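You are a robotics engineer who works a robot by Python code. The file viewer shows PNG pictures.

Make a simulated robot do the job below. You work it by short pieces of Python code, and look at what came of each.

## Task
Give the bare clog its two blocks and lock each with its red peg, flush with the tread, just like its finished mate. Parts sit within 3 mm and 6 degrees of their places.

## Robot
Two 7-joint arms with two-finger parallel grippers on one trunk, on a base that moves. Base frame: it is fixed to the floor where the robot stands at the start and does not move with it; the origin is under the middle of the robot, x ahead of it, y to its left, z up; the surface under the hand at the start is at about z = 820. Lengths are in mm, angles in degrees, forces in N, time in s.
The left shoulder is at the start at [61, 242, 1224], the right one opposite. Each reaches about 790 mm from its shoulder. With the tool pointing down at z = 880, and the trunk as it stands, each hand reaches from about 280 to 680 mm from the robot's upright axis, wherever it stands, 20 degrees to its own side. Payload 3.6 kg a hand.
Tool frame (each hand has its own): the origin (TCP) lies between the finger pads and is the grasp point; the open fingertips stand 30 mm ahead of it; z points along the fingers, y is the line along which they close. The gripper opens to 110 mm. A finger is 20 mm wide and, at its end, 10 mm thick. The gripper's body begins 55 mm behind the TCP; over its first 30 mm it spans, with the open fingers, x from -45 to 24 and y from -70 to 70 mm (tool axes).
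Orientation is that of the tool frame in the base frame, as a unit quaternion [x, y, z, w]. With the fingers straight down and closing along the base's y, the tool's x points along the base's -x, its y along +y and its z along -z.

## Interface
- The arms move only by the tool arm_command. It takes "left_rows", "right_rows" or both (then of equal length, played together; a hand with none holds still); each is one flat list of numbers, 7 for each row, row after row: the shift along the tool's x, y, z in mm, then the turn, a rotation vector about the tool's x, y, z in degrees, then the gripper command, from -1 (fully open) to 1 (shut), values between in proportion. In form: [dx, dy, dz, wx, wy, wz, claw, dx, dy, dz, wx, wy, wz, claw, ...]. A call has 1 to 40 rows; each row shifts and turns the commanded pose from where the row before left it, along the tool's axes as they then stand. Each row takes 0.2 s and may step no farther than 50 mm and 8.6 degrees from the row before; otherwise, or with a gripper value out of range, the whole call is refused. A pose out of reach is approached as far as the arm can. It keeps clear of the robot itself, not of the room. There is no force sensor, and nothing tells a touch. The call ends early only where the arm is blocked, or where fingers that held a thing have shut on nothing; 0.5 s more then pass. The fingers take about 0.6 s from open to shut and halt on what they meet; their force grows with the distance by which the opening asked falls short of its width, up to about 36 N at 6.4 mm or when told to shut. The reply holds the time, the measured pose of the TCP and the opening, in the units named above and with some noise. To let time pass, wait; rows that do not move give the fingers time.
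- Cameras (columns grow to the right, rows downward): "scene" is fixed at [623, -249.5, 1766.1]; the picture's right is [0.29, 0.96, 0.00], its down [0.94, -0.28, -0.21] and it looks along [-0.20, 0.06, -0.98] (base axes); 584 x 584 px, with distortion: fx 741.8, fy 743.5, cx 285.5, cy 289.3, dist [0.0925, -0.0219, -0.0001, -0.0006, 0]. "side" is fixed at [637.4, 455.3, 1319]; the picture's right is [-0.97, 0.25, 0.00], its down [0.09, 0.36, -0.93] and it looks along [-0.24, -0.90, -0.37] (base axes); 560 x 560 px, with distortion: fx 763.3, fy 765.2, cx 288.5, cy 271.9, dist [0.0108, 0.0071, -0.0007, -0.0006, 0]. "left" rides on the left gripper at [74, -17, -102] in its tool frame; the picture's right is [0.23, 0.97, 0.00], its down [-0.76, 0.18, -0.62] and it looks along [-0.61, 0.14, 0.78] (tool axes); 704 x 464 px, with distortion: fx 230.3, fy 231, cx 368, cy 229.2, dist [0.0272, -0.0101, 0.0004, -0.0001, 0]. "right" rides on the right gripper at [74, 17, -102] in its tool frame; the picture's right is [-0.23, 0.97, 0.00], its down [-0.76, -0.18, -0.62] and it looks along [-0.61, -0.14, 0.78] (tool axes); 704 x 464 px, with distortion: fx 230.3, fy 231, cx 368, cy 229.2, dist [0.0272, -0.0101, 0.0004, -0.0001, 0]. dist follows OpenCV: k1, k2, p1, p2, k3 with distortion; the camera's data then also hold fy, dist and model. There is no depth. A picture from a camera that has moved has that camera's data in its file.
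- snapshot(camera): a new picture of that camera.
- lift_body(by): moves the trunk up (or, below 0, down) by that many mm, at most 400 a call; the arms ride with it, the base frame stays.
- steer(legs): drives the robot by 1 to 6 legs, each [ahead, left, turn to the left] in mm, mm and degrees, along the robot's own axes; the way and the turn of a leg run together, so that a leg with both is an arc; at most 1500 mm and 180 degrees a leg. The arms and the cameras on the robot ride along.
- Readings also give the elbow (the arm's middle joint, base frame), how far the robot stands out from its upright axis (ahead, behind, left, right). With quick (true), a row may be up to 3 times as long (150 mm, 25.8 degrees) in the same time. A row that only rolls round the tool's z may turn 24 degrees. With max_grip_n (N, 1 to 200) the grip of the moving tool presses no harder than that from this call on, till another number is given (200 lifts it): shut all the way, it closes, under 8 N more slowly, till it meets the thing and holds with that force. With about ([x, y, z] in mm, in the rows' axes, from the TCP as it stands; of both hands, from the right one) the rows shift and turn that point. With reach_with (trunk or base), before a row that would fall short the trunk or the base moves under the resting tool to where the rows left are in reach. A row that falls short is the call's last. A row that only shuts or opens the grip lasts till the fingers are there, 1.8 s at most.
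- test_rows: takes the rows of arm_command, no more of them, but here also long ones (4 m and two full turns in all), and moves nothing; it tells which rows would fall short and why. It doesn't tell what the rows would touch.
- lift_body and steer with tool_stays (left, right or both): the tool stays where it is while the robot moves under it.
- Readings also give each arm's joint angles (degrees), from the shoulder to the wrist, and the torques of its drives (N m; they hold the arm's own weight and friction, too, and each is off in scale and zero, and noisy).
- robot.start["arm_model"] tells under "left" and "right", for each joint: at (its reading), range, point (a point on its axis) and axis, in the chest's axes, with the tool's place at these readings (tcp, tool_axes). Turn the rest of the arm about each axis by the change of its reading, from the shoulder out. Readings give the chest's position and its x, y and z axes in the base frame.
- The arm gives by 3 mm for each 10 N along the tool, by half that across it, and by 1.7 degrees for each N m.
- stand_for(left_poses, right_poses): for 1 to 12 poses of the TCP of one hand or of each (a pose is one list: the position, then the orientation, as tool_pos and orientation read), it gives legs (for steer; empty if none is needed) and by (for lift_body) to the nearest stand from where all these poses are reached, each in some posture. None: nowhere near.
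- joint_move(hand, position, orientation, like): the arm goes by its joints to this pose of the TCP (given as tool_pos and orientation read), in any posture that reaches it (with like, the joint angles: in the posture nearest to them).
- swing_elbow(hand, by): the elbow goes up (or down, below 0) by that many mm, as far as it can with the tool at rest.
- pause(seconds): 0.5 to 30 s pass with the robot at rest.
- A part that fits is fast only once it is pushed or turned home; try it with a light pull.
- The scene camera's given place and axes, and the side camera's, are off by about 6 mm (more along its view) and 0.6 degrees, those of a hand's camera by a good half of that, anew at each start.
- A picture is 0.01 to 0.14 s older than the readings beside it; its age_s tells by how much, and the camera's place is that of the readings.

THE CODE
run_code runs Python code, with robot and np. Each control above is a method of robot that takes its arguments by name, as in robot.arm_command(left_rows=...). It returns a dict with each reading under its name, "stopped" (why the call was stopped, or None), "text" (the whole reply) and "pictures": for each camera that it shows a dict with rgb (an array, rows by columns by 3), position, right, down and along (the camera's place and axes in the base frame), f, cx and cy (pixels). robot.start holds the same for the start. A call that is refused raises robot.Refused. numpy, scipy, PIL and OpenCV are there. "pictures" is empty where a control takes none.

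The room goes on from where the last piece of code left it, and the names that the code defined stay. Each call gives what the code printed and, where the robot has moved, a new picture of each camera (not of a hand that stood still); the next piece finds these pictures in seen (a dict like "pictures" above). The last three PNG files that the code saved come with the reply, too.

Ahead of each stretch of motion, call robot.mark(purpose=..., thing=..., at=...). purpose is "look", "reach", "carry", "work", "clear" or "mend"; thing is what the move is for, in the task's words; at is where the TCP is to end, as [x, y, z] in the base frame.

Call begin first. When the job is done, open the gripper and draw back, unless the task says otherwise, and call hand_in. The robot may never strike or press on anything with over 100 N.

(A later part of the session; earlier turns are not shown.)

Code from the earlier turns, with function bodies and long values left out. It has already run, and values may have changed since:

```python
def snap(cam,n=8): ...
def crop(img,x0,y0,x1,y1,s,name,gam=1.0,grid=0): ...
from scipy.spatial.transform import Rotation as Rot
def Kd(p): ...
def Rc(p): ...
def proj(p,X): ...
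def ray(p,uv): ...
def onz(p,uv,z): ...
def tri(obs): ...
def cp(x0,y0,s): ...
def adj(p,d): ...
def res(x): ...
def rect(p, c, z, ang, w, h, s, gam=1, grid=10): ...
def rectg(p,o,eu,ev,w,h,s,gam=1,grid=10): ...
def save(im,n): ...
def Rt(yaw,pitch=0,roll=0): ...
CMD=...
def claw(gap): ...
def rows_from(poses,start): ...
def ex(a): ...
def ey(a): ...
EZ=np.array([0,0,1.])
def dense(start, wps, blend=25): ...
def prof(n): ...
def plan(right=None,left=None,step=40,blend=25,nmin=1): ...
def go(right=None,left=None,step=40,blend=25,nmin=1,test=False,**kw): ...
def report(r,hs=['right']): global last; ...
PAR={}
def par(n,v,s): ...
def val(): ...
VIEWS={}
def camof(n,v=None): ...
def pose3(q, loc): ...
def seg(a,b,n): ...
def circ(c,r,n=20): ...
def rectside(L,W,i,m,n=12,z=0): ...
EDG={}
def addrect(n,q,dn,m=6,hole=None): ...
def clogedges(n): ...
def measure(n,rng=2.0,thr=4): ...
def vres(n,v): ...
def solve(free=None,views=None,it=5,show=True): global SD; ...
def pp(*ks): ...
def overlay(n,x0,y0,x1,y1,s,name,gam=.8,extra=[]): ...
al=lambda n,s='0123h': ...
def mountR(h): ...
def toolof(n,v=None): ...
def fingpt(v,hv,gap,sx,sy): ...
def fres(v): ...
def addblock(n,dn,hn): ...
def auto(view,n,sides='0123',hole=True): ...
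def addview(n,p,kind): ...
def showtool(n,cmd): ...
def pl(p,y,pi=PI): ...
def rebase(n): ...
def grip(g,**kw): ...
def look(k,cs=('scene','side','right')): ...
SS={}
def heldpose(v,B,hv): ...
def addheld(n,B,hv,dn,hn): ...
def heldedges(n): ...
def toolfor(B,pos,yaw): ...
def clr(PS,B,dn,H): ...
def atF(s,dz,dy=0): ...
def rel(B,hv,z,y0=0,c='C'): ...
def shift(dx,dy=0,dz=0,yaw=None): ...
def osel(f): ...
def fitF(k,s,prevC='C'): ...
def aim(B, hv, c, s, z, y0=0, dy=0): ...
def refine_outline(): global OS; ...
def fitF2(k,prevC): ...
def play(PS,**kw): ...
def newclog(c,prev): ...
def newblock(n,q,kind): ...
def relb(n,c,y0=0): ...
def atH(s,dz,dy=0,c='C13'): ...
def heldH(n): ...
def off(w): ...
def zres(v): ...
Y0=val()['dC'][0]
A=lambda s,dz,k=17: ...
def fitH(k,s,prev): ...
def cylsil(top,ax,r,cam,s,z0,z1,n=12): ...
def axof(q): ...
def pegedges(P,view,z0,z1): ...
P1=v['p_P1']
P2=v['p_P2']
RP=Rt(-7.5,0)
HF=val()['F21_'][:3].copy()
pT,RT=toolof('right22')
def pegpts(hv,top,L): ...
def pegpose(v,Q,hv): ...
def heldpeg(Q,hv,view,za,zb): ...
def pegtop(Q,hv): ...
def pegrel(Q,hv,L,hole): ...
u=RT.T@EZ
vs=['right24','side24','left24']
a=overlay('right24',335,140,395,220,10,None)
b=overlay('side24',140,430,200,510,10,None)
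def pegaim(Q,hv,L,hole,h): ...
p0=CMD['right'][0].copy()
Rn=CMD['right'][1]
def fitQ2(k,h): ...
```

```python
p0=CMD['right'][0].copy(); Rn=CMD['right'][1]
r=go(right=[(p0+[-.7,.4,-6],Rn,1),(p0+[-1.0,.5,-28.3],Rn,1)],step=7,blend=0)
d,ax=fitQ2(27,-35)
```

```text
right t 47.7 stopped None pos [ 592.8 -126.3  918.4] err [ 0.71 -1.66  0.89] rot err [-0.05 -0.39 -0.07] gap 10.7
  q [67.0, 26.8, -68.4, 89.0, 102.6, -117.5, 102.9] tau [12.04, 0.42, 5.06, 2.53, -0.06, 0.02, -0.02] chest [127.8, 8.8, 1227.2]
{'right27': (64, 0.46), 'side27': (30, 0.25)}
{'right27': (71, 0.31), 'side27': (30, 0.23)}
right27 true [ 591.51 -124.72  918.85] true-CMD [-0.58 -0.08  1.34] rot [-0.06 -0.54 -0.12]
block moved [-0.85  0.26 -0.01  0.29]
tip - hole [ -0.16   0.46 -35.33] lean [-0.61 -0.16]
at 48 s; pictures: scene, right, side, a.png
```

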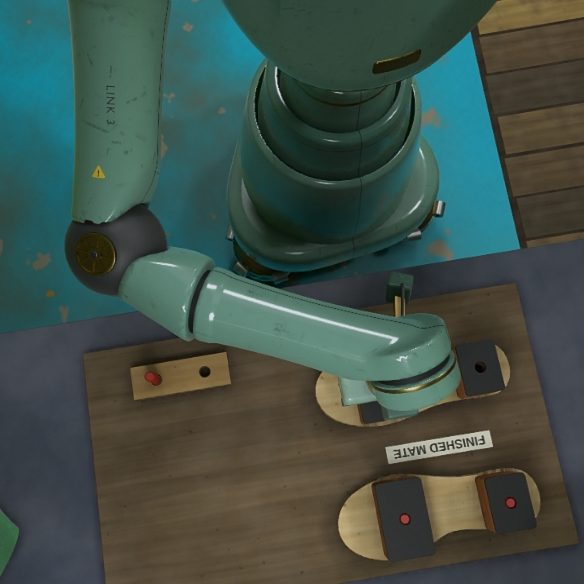

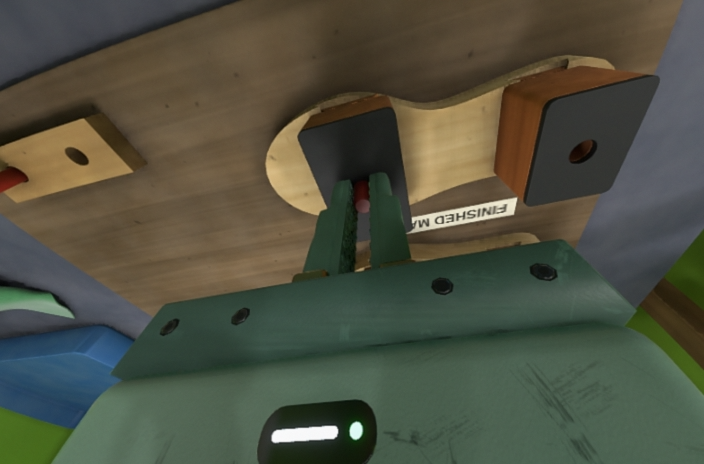

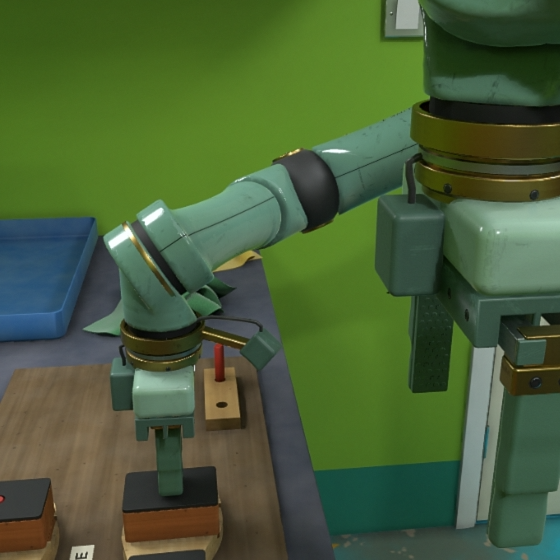

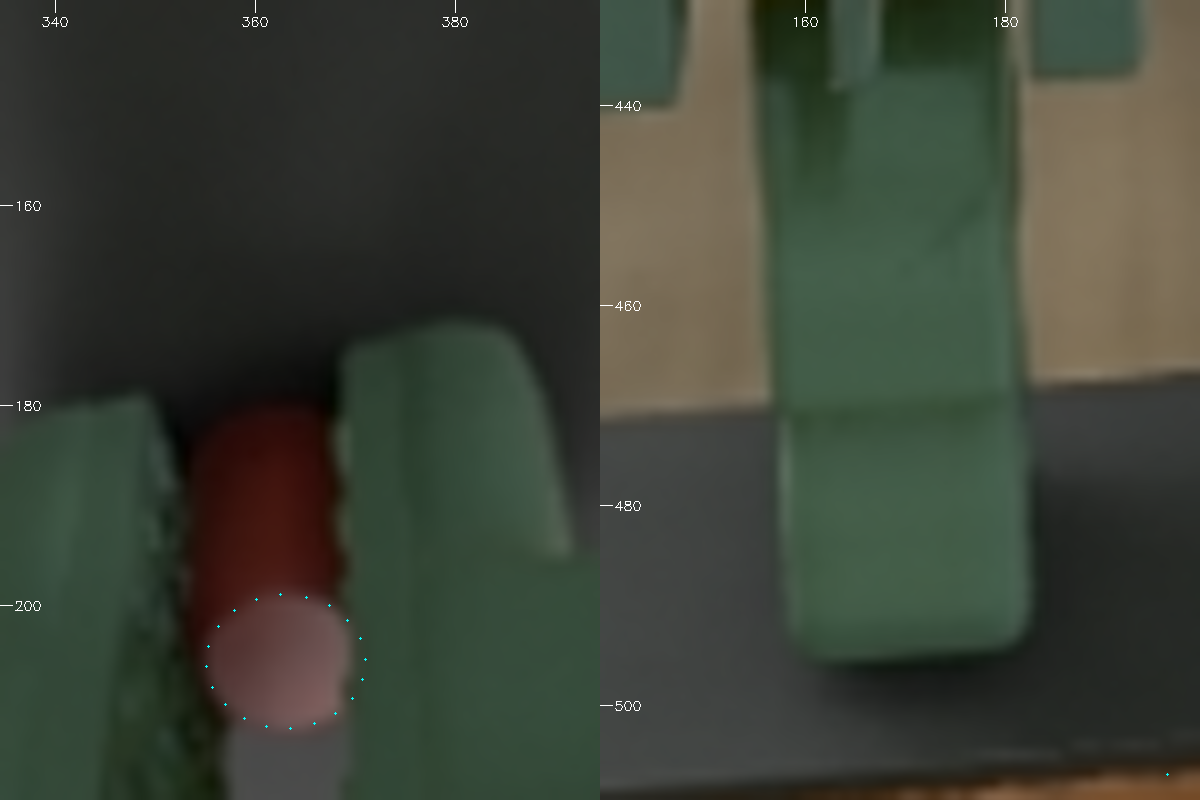

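```python
r=grip(claw(26))
look(28,['side','right','left','scene'])
crop(SS[28]['right']['rgbf'],320,140,410,240,9,'a.png',.6,10)
crop(SS[28]['left']['rgbf'],130,130,220,210,9,'b.png',.6,10)
```

```text
right t 48.3 stopped None pos [ 593.  -125.3  917.7] err [ 0.91 -0.66  0.19] rot err [-0.17 -0.39 -0.07] gap 26.4
  q [67.0, 26.7, -68.4, 88.8, 102.5, -117.5, 102.7] tau [12.1, 0.64, 5.24, 2.45, -0.06, -0.02, -0.07] chest [127.8, 8.8, 1227.2]
at 48 s; pictures: scene, right, side, a.png, b.png
```

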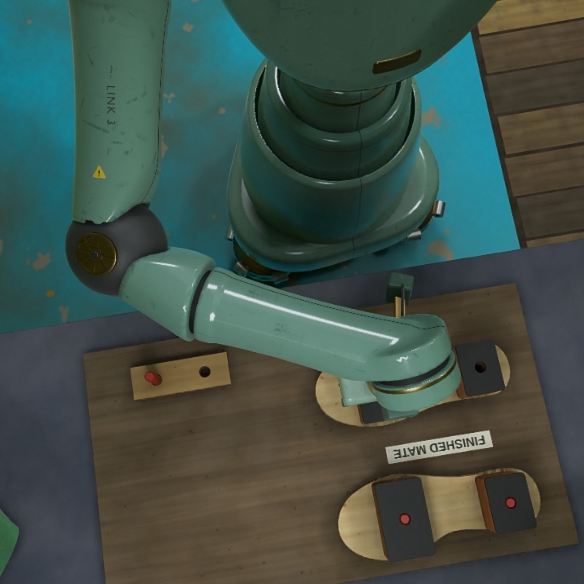

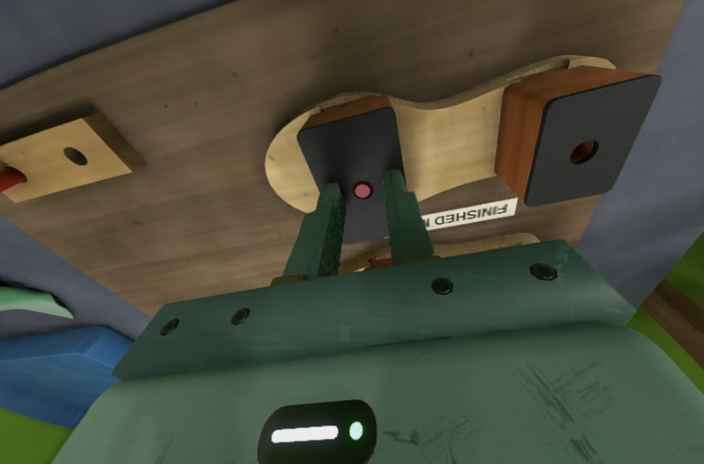

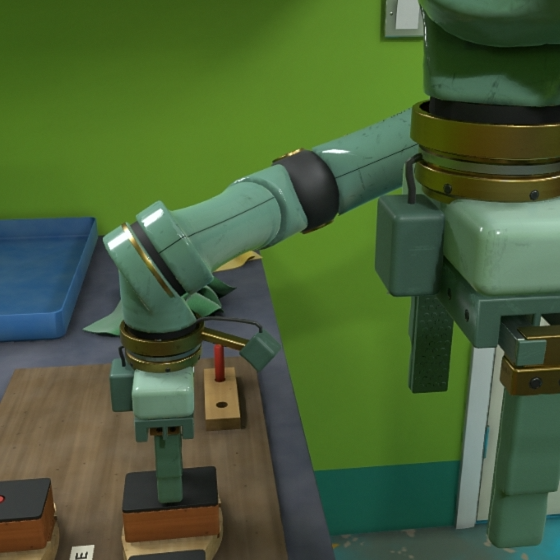

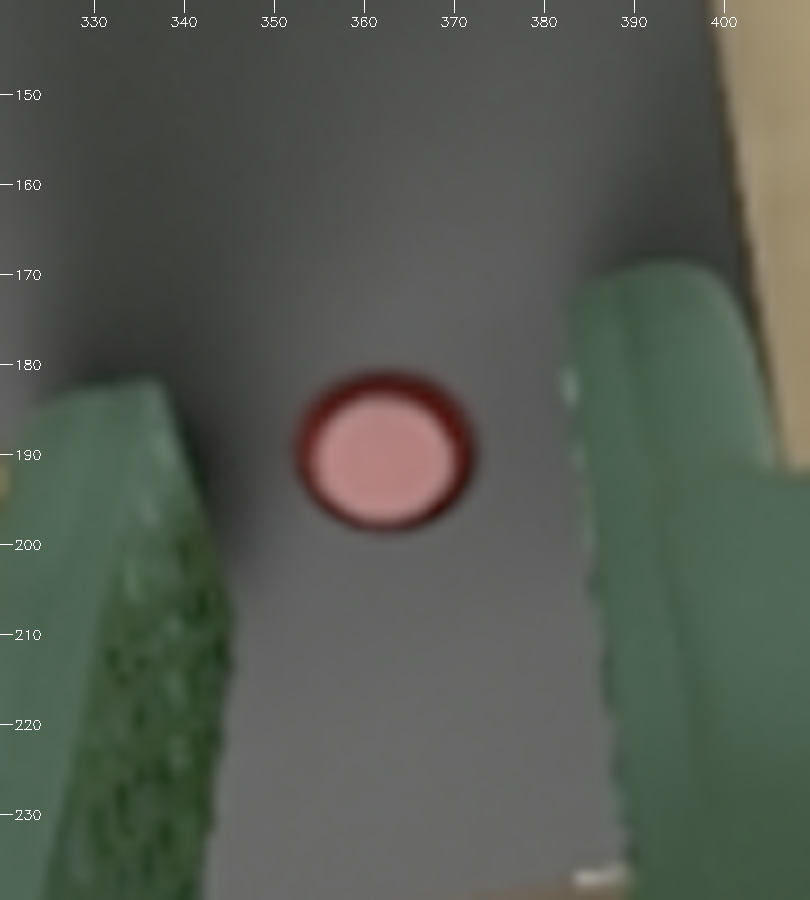

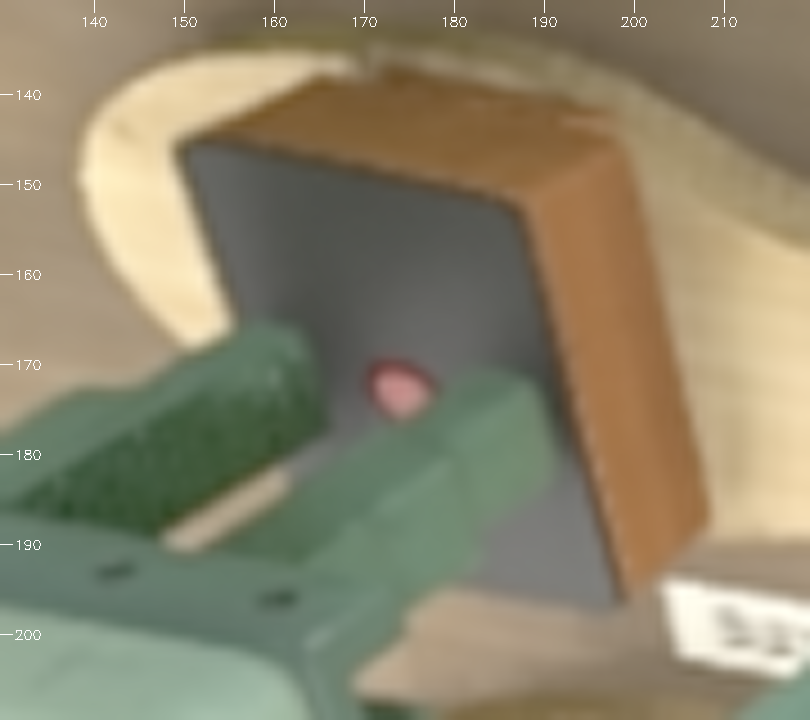

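```python
def pegtopfit(name,f,views,sel=None):
    par(name,[0,0,0.5,4.7],[.25,.25,3,.4])
    EDG[name+'h']=lambda v: circ(v[f][:3]+v[name][:3],v[name][3])
    old={x:VIEWS[x]['edges'] for x in views}
    for x in views: VIEWS[x]['edges']=[name+'h']
    for rng in(1.2,1.0,1.0):
        for x in views: measure(x,rng)
        solve([name],views,it=3,show=False)
    pp(name)
    for x in views: VIEWS[x]['edges']=old[x]; measure(x,1.5)
f='F28_'; newblock(f,val()['F27_'],'F'); PAR[f][2][2]=.1
VIEWS['right28']['edges']=[f+'t0',(f+'1',range(6)),(f+'3',range(4)),'K0','K2','K1',('Bd0',range(30)),'Bd1']
VIEWS['side28']['edges']=[f+'0',f+'2',(f+'t1',[0,1,2,9,10,11])]
VIEWS['left28']['edges']=[f+'t0',f+'t1',f+'b1',(f+'3',range(5))]
vs=['right28','side28','left28']
for rng in(2.5,1.5):
    for x in vs: measure(x,rng)
    solve(['v_right28','v_left28',f],vs,it=3)
pp(f); showtool('right28',CMD['right'])
pegtopfit('T28',f,['right28']); pegtopfit('T28',f,['left28'])
pegtopfit('TM','MF',['right1']); pegtopfit('TM','MF',['scene0']); pegtopfit('TM','MH',['scene0'])
v=val()
ims=[rect(camof(c),v[b],v[b][2],-7.5,24,24,14,.6,4) for c,b in[('right28',f),('left28',f),('side0','MF'),('right1','MF')]]
save(np.hstack(ims),'a.png')
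```

```text
{'right28': (75, 0.28), 'side28': (30, 0.24), 'left28': (40, 0.44)}
{'right28': (75, 0.26), 'side28': (30, 0.24), 'left28': (40, 0.42)}
F28_ [ 593.02 -125.01  886.08   -7.4 ] +- [0.09 0.23 0.09 0.19]
right28 true [ 592.51 -124.55  917.87] true-CMD [0.42 0.08 0.35] rot [-0.08 -0.26 -0.21]
T28 [-0.05 -0.15  0.86  4.61] +- [0.23 0.13 0.47 0.08]
T28 [-0.02 -0.02  0.48  4.28] +- [0.22 0.24 0.41 0.21]
TM [-0.11  0.11 -0.04  4.9 ] +- [0.23 0.23 0.31 0.25]
TM [-0.16  0.1  -0.74  4.54] +- [0.19 0.19 1.48 0.12]
TM [-0.3   0.16 -0.24  4.54] +- [0.17 0.22 0.97 0.12]
at 48 s; pictures: a.png
```

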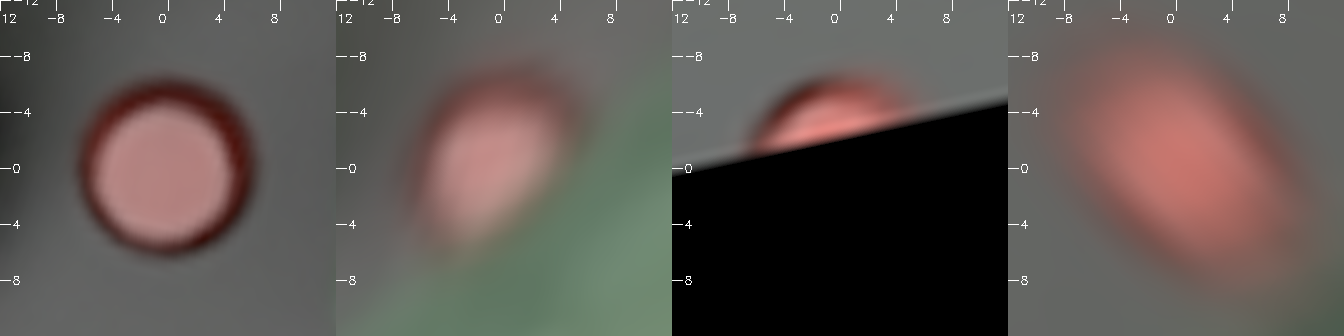

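```python
p0=CMD['right'][0].copy(); Rn=CMD['right'][1]
robot.mark(purpose='work',thing='short red peg',at=[593.0,-125.0,916.0])
r=play([(p0+[.2,-.3,3],Rn,claw(20)),(p0+[.2,-.3,3],Rn,1),(p0+[.2,-.3,-.5],Rn,1),(p0+[.2,-.3,-3.2],Rn,1),(p0+[.2,-.3,-5.2],Rn,1)])
look(29,['side','right'])
f='F28_'
VIEWS['right29']['edges']=[f+'t0',(f+'1',range(6)),(f+'3',range(4)),'K0','K2','K1',('Bd0',range(30)),'Bd1']
for rng in(2.5,1.5): measure('right29',rng); solve(['v_right29'],['right29'],it=3)
showtool('right29',CMD['right'])
```

```text
right t 49.5 stopped None pos [ 592.5 -125.4  916.9] err [ 0.21 -0.46  4.59] rot err [-0.06 -0.51 -0.18] gap 0.4
  q [66.9, 26.7, -68.4, 88.5, 102.2, -117.2, 102.3] tau [9.19, -0.58, 3.41, 1.52, 0.0, 0.22, -0.07] chest [127.0, 9.0, 1227.8]
{'right29': (75, 0.3)}
{'right29': (73, 0.31)}
right29 true [ 592.78 -125.43  916.91] true-CMD [ 0.49 -0.49  4.59] rot [-0.12 -0.38 -0.2 ]
at 50 s; pictures: scene, right, side
```

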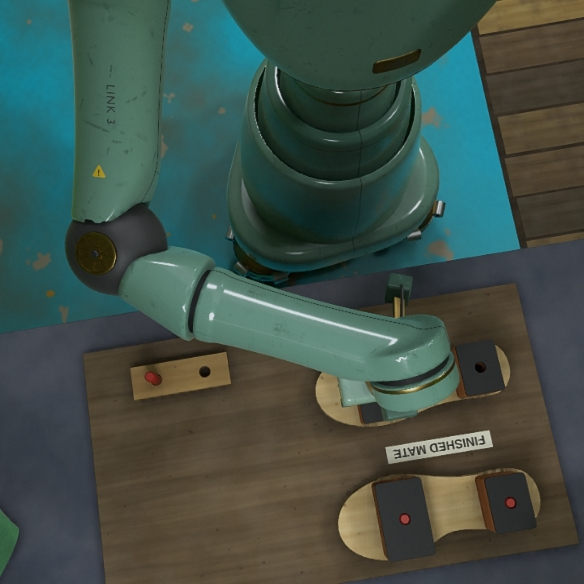

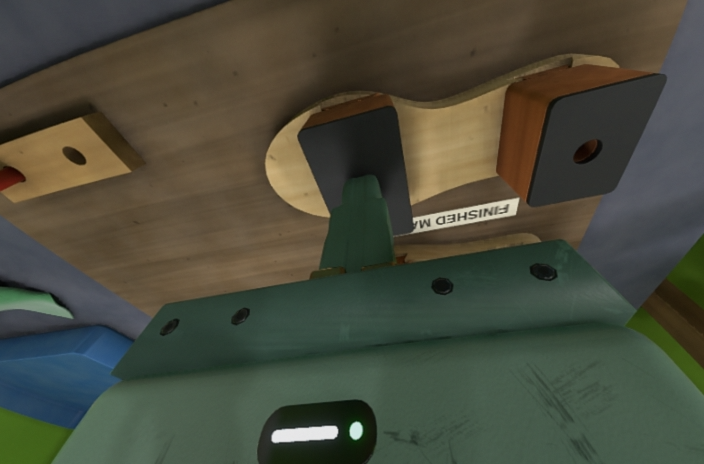

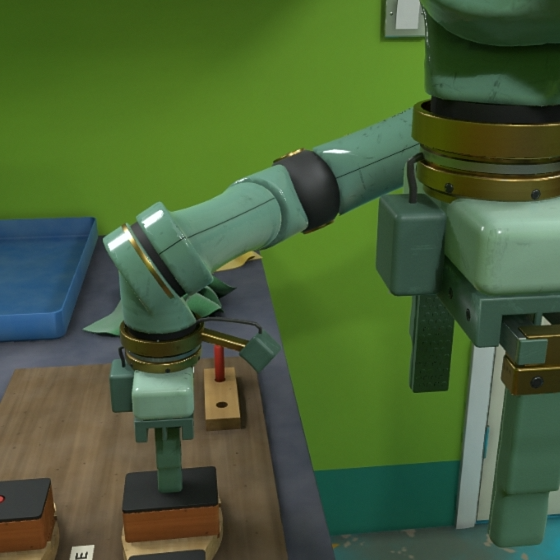

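```python
p0=CMD['right'][0].copy(); Rn=CMD['right'][1]
OFF=np.array([.1,-.1,.3]); GP=P1+[0,0,14]-OFF
robot.mark(purpose='reach',thing='long red peg',at=[float(x) for x in GP])
W=[(p0+[0,0,40],Rn,1),(GP+[3,10,50],RP,claw(36)),(GP+[0,0,28],RP,claw(36))]
r=go(right=W,step=38,blend=18)
look(30,['scene','side','right','left'])
o=newclog('C30','C21'); newblock('F30_',val()['F28_'],'F'); newblock('H30_',val()['H21_'],'H'); PAR['H30_'][2][2]=.2; PAR['F30_'][2][2]=.2
VIEWS['scene30']['edges']=auto('scene30','F30_',hole=False)+auto('scene30','H30_')+[o(lambda x,y:abs(y-3)>36 and not 90<y<158)]
VIEWS['side30']['edges']=auto('side30','F30_',hole=False)+['H30_3']
VIEWS['right30']['edges']=['K0','K1',('K3',range(8))]+pegedges('P1','right30',4,40)
VIEWS['left30']['edges']=auto('left30','F30_',hole=False)+['F30_b1']
vs=['scene30','side30','right30','left30']
for rng in(3,1.5):
    for x in vs: measure(x,rng)
    solve(['C30','F30_','H30_','v_right30','v_left30'],vs,it=3)
pp('C30');relb('F30_','C30'); relb('H30_','C30',Y0); showtool('right30',CMD['right'])
pegtopfit('T30','F30_',['scene30','side30','left30'])
overlay('right30',220,80,520,260,4,'a.png',extra=al('K','0123')+[np.array([P1])]); overlay('scene30',300,320,550,570,4,'b.png'); crop(SS[30]['side']['rgbf'],0,455,230,550,6,'c.png',.7)
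```

```text
right t 52.1 stopped None pos [ 504.6 -381.5  933.4] err [ 0.23 -2.47 -0.01] rot err [-0.12 -0.11  0.05] gap 35.0
  q [53.6, 70.6, -56.9, 108.6, 107.8, -104.7, 74.9] tau [7.63, 9.73, 5.55, 1.38, -0.11, 0.01, 0.0] chest [127.5, 8.9, 1226.2]
{'scene30': (154, 0.59), 'side30': (60, 0.27), 'right30': (55, 0.24), 'left30': (59, 0.66)}
{'scene30': (145, 0.28), 'side30': (60, 0.27), 'right30': (55, 0.31), 'left30': (58, 0.62)}
C30 [ 593.5  -125.35  850.3    -7.36] +- [0.12 0.13 0.09 0.11]
F30_ [ 592.93 -125.02  886.06   -7.43] rel clog [-0.61  0.25 35.76 -0.07]
H30_ [608.78  -8.41 896.01  -7.22] rel clog [ 0.18  0.17 45.71  0.14]
right30 true [ 505.17 -378.25  934.47] true-CMD [0.79 0.77 1.07] rot [-0.14 -0.07  0.15]
T30 [ 0.04 -0.16  0.04  4.58] +- [0.11 0.13 0.17 0.08]
at 52 s; pictures: scene, right, side, a.png, b.png, c.png
```

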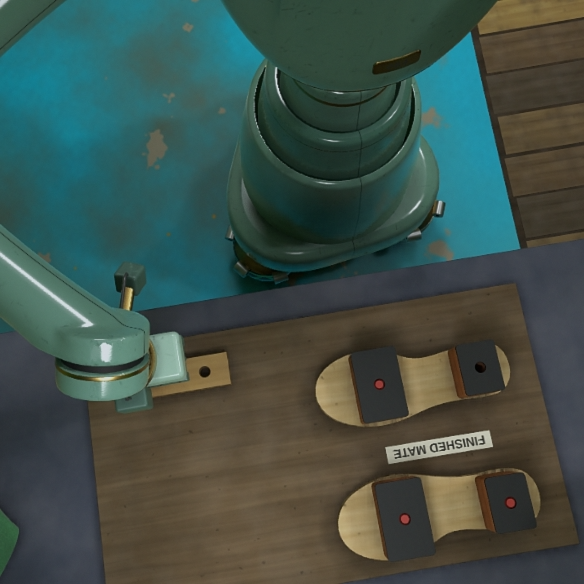

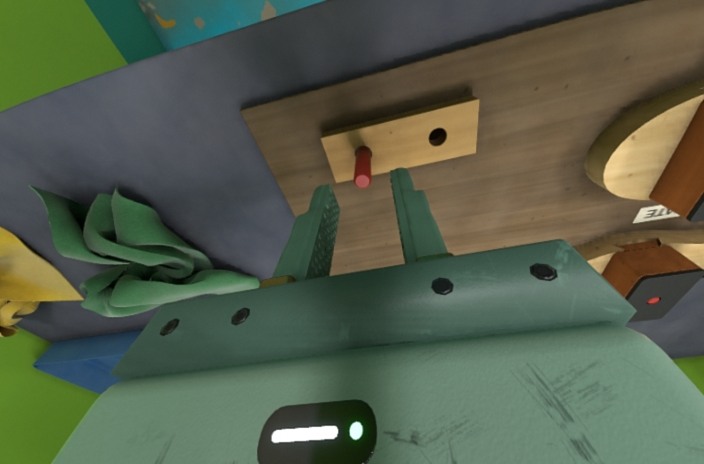

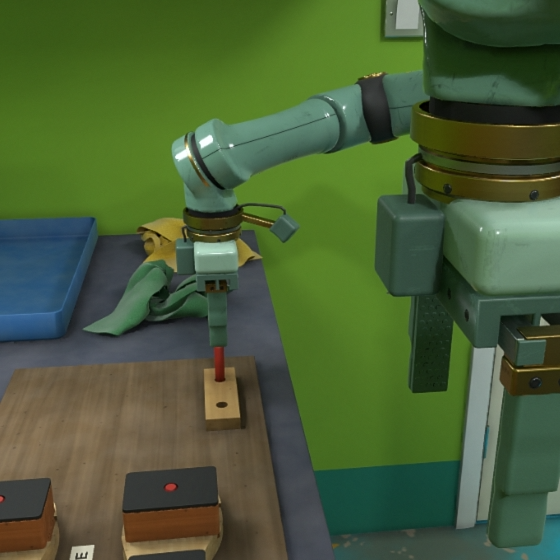

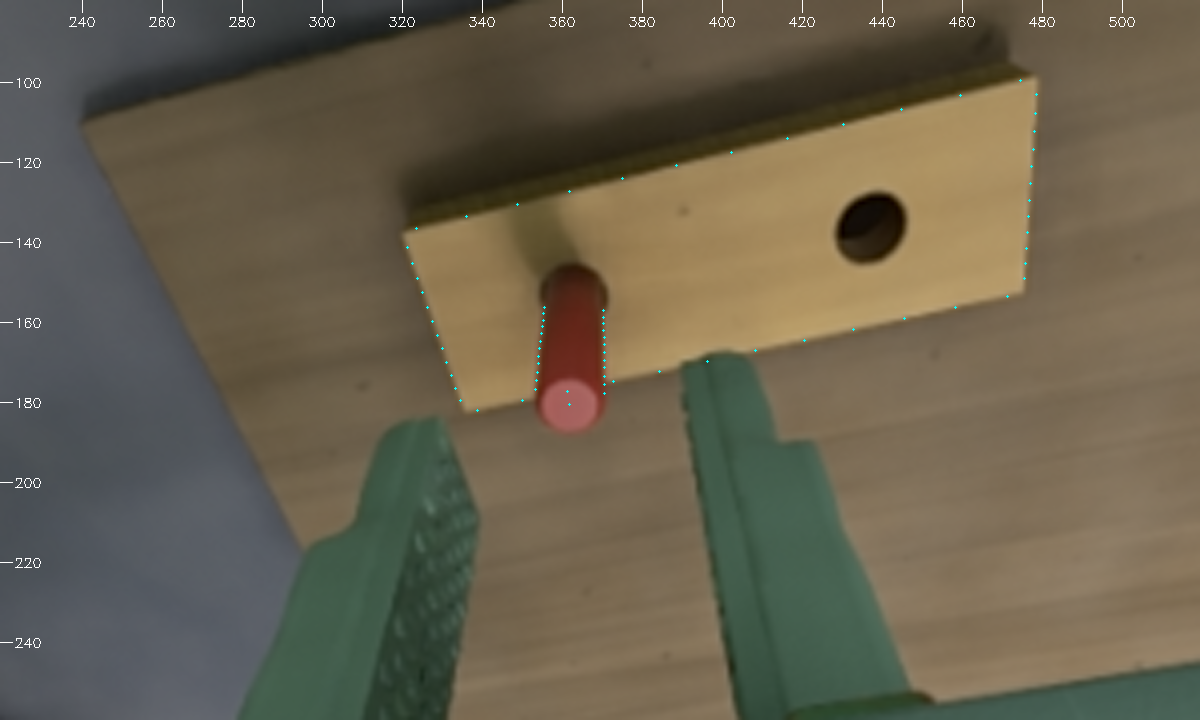

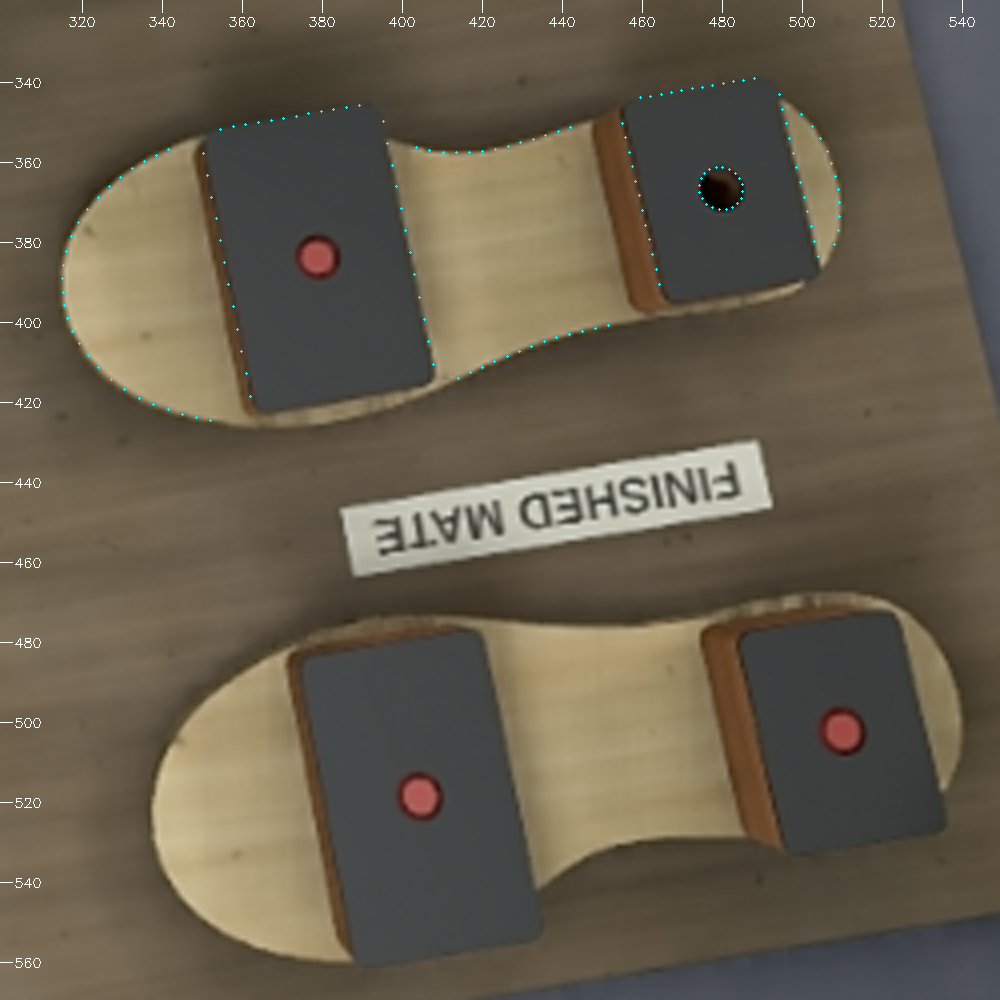

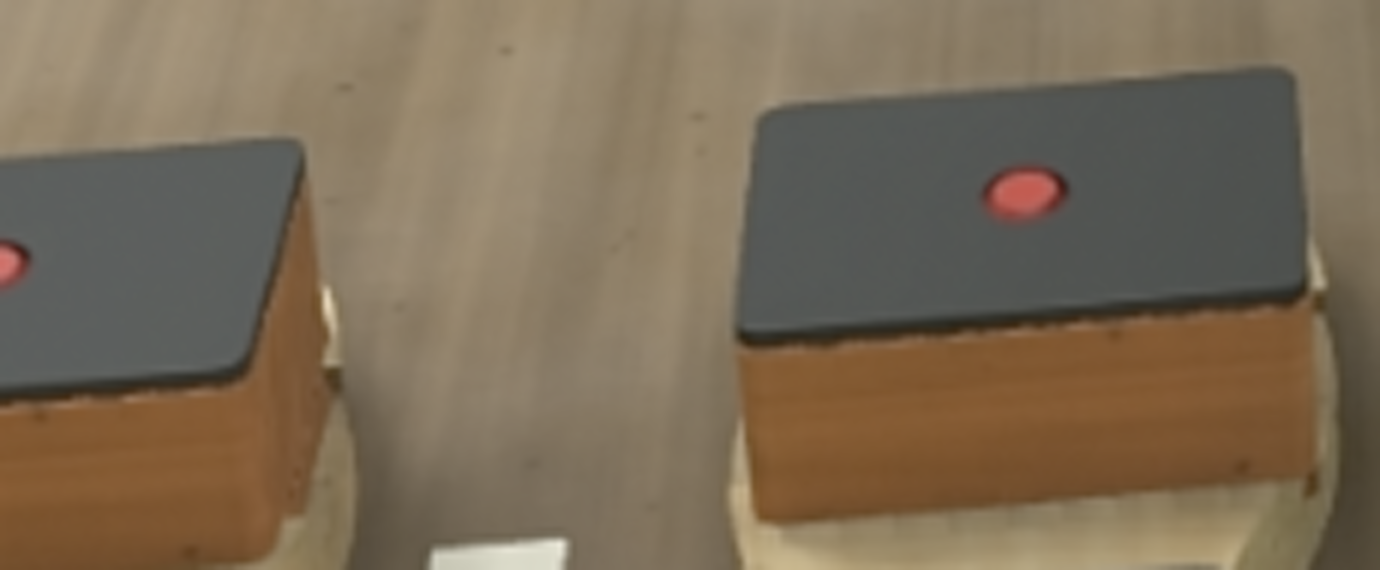

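```python
rebase('right30'); GP=P1+[0,0,14]
r=go(right=[(GP,RP,claw(36))],step=13,nmin=3)
look(31,['right'])
VIEWS['right31']['edges']=['K0','K1',('K3',range(6))]+pegedges('P1','right31',4,40)
for rng in(3,1.5): measure('right31',rng); solve(['v_right31'],['right31'],it=3)
showtool('right31',CMD['right']); rr=vres('right31',val())
if len(rr)>45 and np.sqrt(np.mean(rr**2))<.6 and np.linalg.norm(toolof('right31')[0]-GP)<2.5:
    r=grip(1)
    if 8<r['right_finger_gap']<13:
        HH=val()['H30_'][:3].copy(); OFF=np.array([-.9,-1.2,0])
        robot.mark(purpose='carry',thing='long red peg',at=[float(x) for x in HH+[0,0,33]])
        p0=CMD['right'][0].copy()
        W=[(p0+[0,0,72],RP,1),(HH+[-2,-5,102]-OFF,RP,1),(HH+[0,0,86]-OFF,RP,1)]
        r=go(right=W,step=36,blend=24)
        look(32,['scene','side','right','left'])
        pT,RT=toolof('right31'); print(RT.T@(P1-pT))
        X=pegpts('right32',RT.T@(P1-pT)*[1,0,1],64)
        overlay('right32',140,40,500,260,3.5,'a.png',extra=al('H30_')+al('F30_')+[X]); overlay('side32',80,440,220,560,7,'b.png',extra=al('H30_')+[X]); overlay('left32',160,100,320,240,6,'c.png',extra=al('H30_')+[X])
```

```text
right t 53.1 stopped None pos [ 502.9 -380.1  905.6] err [-1.57 -0.97 -0.11] rot err [-0.11  0.01 -0.3 ] gap 35.0
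  q [48.6, 69.0, -55.3, 106.7, 103.1, -101.3, 73.0] tau [7.84, 9.53, 5.44, 1.87, 0.04, -0.11, 0.01] chest [127.5, 8.9, 1226.2]
{'right31': (53, 0.31)}
{'right31': (54, 0.33)}
right31 true [ 503.58 -379.46  904.99] true-CMD [-0.89 -0.34 -0.72] rot [-0.18  0.15 -0.4 ]
right t 53.7 stopped None pos [ 502.8 -379.8  905.7] err [-1.67 -0.67 -0.01] rot err [-0.11  0.01 -0.3 ] gap 10.5
  q [48.6, 69.0, -55.3, 106.7, 103.2, -101.3, 73.0] tau [7.72, 10.64, 5.63, 1.59, -0.03, -0.06, -0.04] chest [127.6, 9.0, 1226.1]
right t 57.1 stopped None pos [610.5  -9.8 982.2] err [ 0.82 -2.59  0.19] rot err [-0.01 -0.23 -0.41] gap 10.5
  q [78.5, 7.7, -71.4, 73.6, 110.8, -123.7, 112.1] tau [12.91, -2.03, 5.13, 1.99, -0.14, 0.01, -0.09] chest [127.8, 9.1, 1226.0]
[-0.87  0.5  13.28]
at 57 s; pictures: scene, right, side, a.png, b.png, c.png
```

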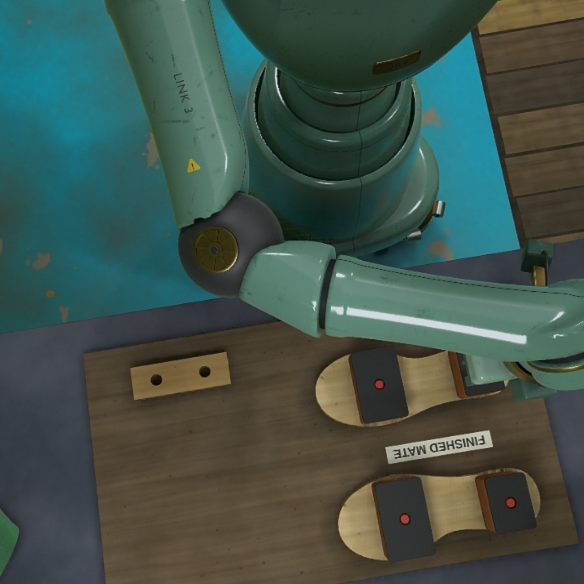

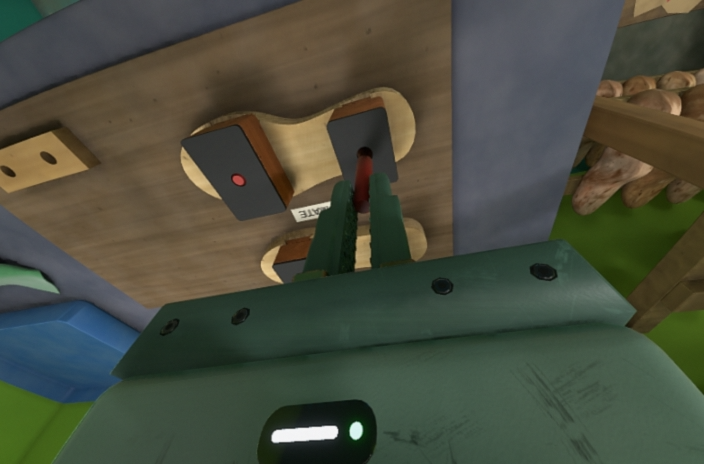

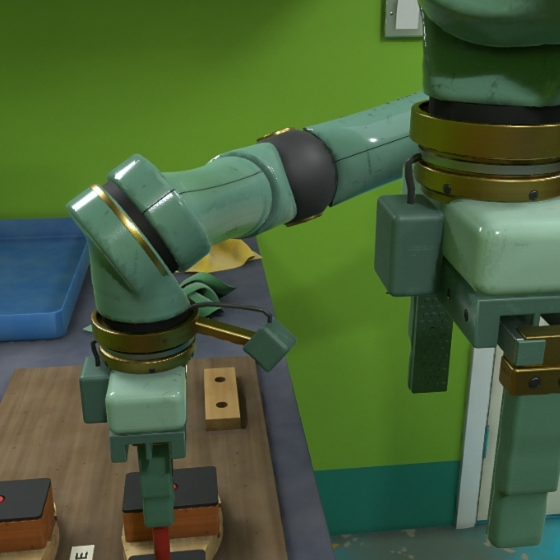

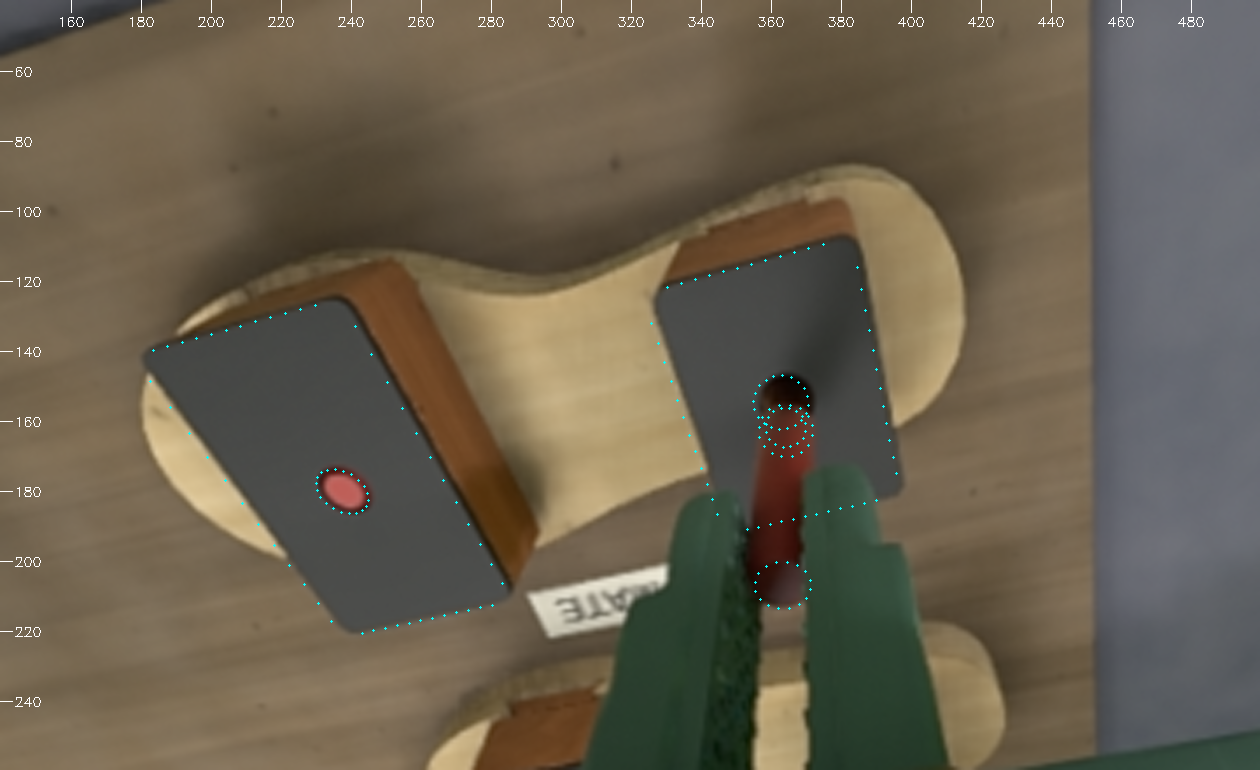

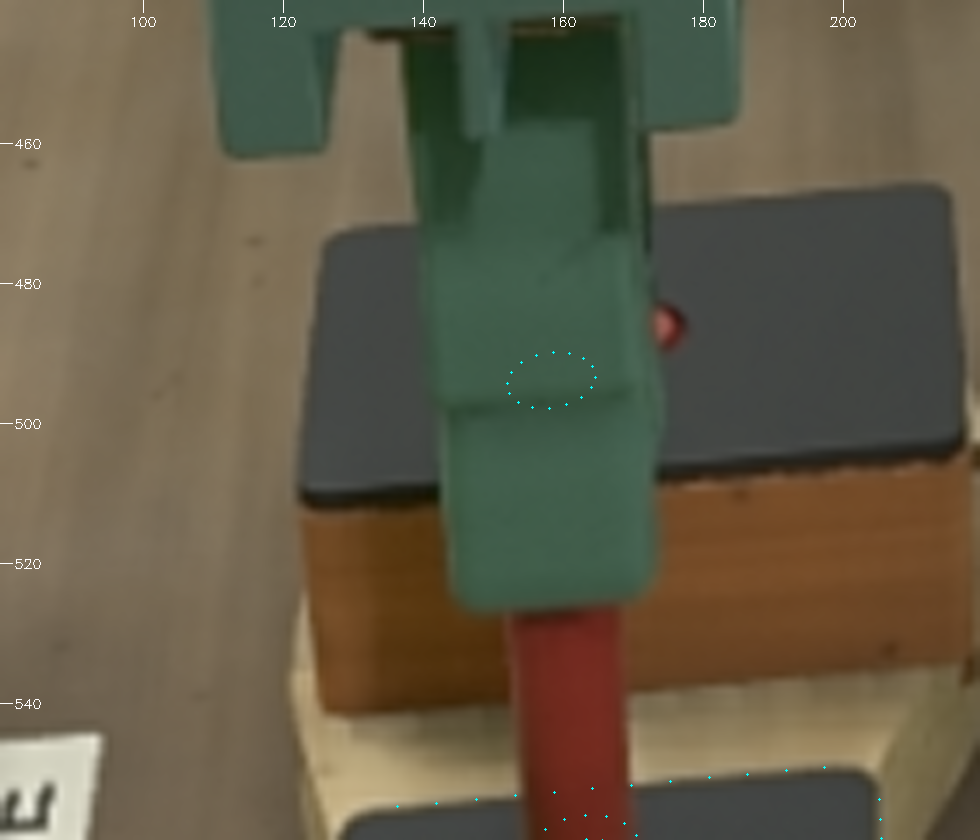

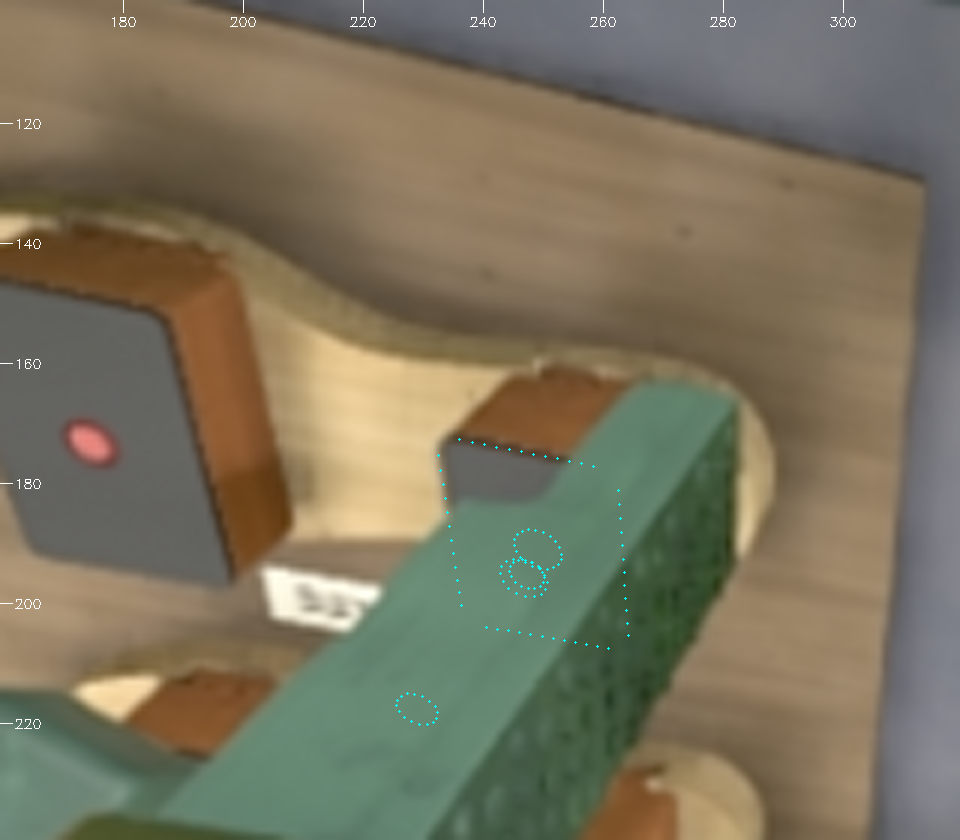

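```python
u=RT.T@EZ; par('Q1',np.r_[RT.T@(P1-pT),np.degrees(u[:2]/u[2])],[.6,.3,.5,.6,.3]); PAR['Q1'][1][[1,4]]=0; PAR['Q1'][0][[1,4]]=0
VIEWS['right32']['edges']=['H30_t0','H30_1',('H30_3',range(9)),('H30_h',range(6,15))]+auto('right32','F30_',hole=False)+['K0','K2','Bd1']+heldpeg('Q1','right32','right32',(45,61),(45,61))
VIEWS['side32']['edges']=heldpeg('Q1','right32','side32',(32,56),(32,56))
vs=['right32','side32']
for rng in(2,1.5):
    for x in vs: measure(x,rng)
    solve(['Q1','v_right32'],vs,it=3)
pp('Q1'); showtool('right32',CMD['right']); d,ax=pegrel('Q1','right32',64,HH)
a=overlay('right32',335,135,395,215,10,None); b=overlay('side32',120,480,215,560,10,None,extra=al('H30_')); save(np.hstack([a,b]),'a.png')
```

```text
{'right32': (137, 0.59), 'side32': (23, 0.6)}
{'right32': (148, 0.47), 'side32': (24, 0.63)}
Q1 [-1.14  0.11 13.28  0.18  0.11] +- [0.32 0.21 0.5  0.39 0.22]
right32 true [609.92  -9.2  982.72] true-CMD [ 0.25 -1.99  0.72] rot [-0.11 -0.24 -0.55]
tip - hole [ 2.44 -0.85  9.45] lean [-0.08 -0.01]
at 57 s; pictures: a.png
```

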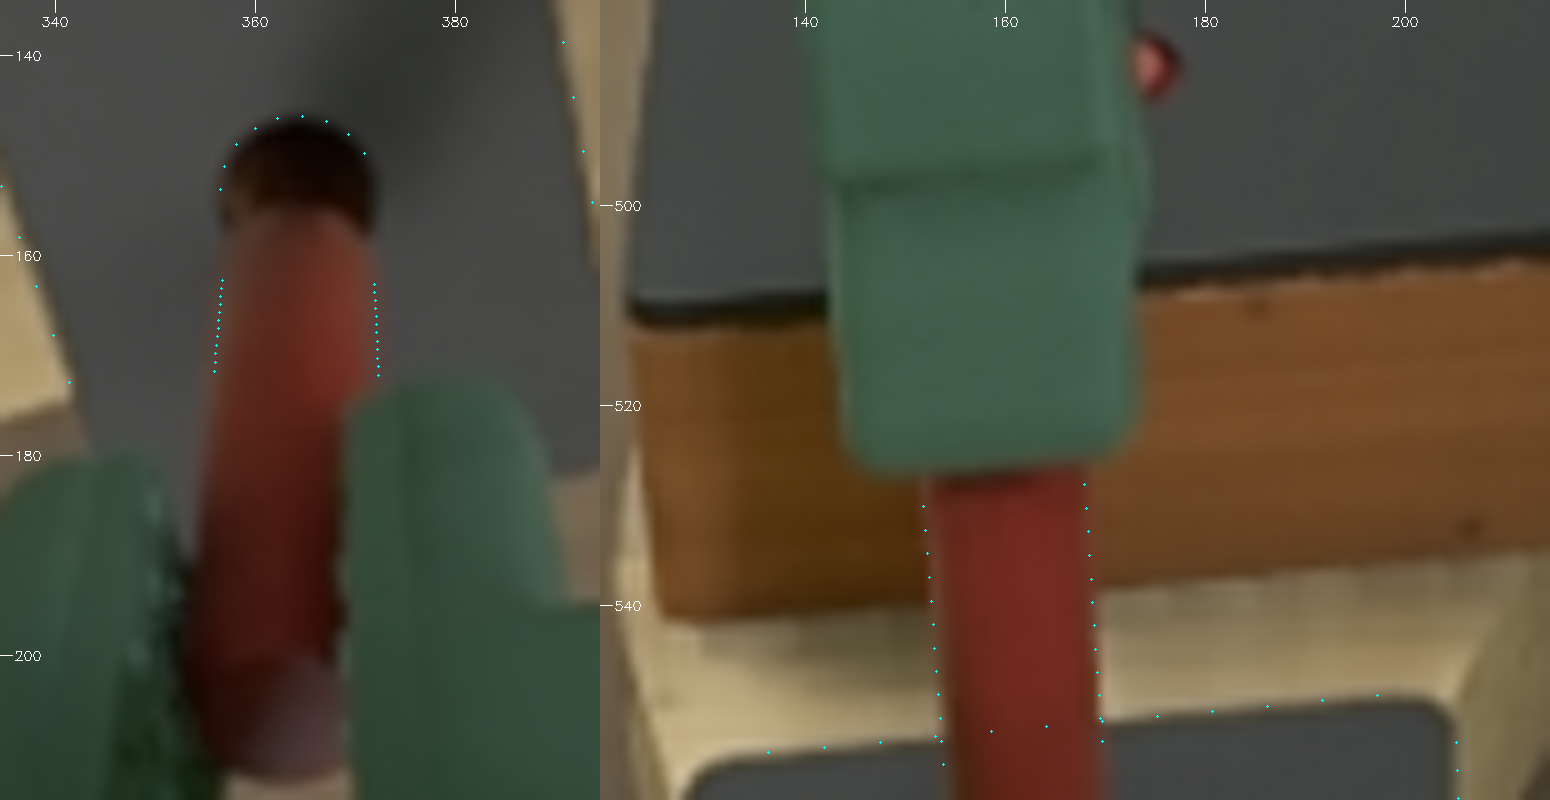

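```python
p0=CMD['right'][0].copy(); Rn=CMD['right'][1]
r=play([(p0+[-2.4,.5,-z],Rn,1) for z in(3.5,6.3,7.8)])
def fitQ1(k,h):
    look(k,['side','right']); k=str(k); hv='right'+k; f='H'+k+'_'
    newblock(f,val()['H30_'],'H'); PAR[f][2][:]=[2,2,.1,1] if h<0 else [.1,.1,.1,.2]
    VIEWS[hv]['edges']=[f+'t0',(f+'1',range(8)),(f+'3',range(7)),'K0','K2','K1',('Bd0',range(30)),('Bd1',range(18))]+auto(hv,'F30_',hole=False)
    VIEWS['side'+k]['edges']=heldpeg('Q1',hv,'side'+k,(32,48+h),(32,48+h))*(h>-12)+[(f+'3',[0,1,2,10,11])]
    vs=[hv,'side'+k]
    for rng in(2.5,1.5):
        for x in vs: measure(x,rng)
        solve(['v_'+hv,f],vs,it=3)
    showtool(hv,CMD['right']); print('block moved',val()[f]-val()['H30_']); out=pegrel('Q1',hv,64,val()[f][:3])
    a=overlay(hv,335,140,395,220,10,None,extra=[pegtop('Q1',hv)]); b=overlay('side'+k,120,480,215,560,10,None); save(np.hstack([a,b]),'a.png'); return out
d,ax=fitQ1(33,1.5)
```

```text
right t 58.2 stopped None pos [607.7  -9.3 975.8] err [ 0.42 -2.59  1.59] rot err [-0.02 -0.34 -0.41] gap 10.5
  q [77.6, 7.8, -71.6, 74.2, 109.7, -122.9, 112.0] tau [12.87, -2.43, 5.06, 2.0, -0.13, 0.04, -0.06] chest [127.7, 9.2, 1226.0]
{'right33': (133, 0.54), 'side33': (27, 0.62)}
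{'right33': (133, 0.4), 'side33': (28, 0.52)}
right33 true [607.07  -8.53 975.46] true-CMD [-0.21 -1.82  1.25] rot [-0.08 -0.31 -0.48]
block moved [-0.08  0.03 -0.01 -0.03]
tip - hole [-0.25 -0.17  2.2 ] lean [-0.14 -0.05]
at 58 s; pictures: scene, right, side, a.png
```

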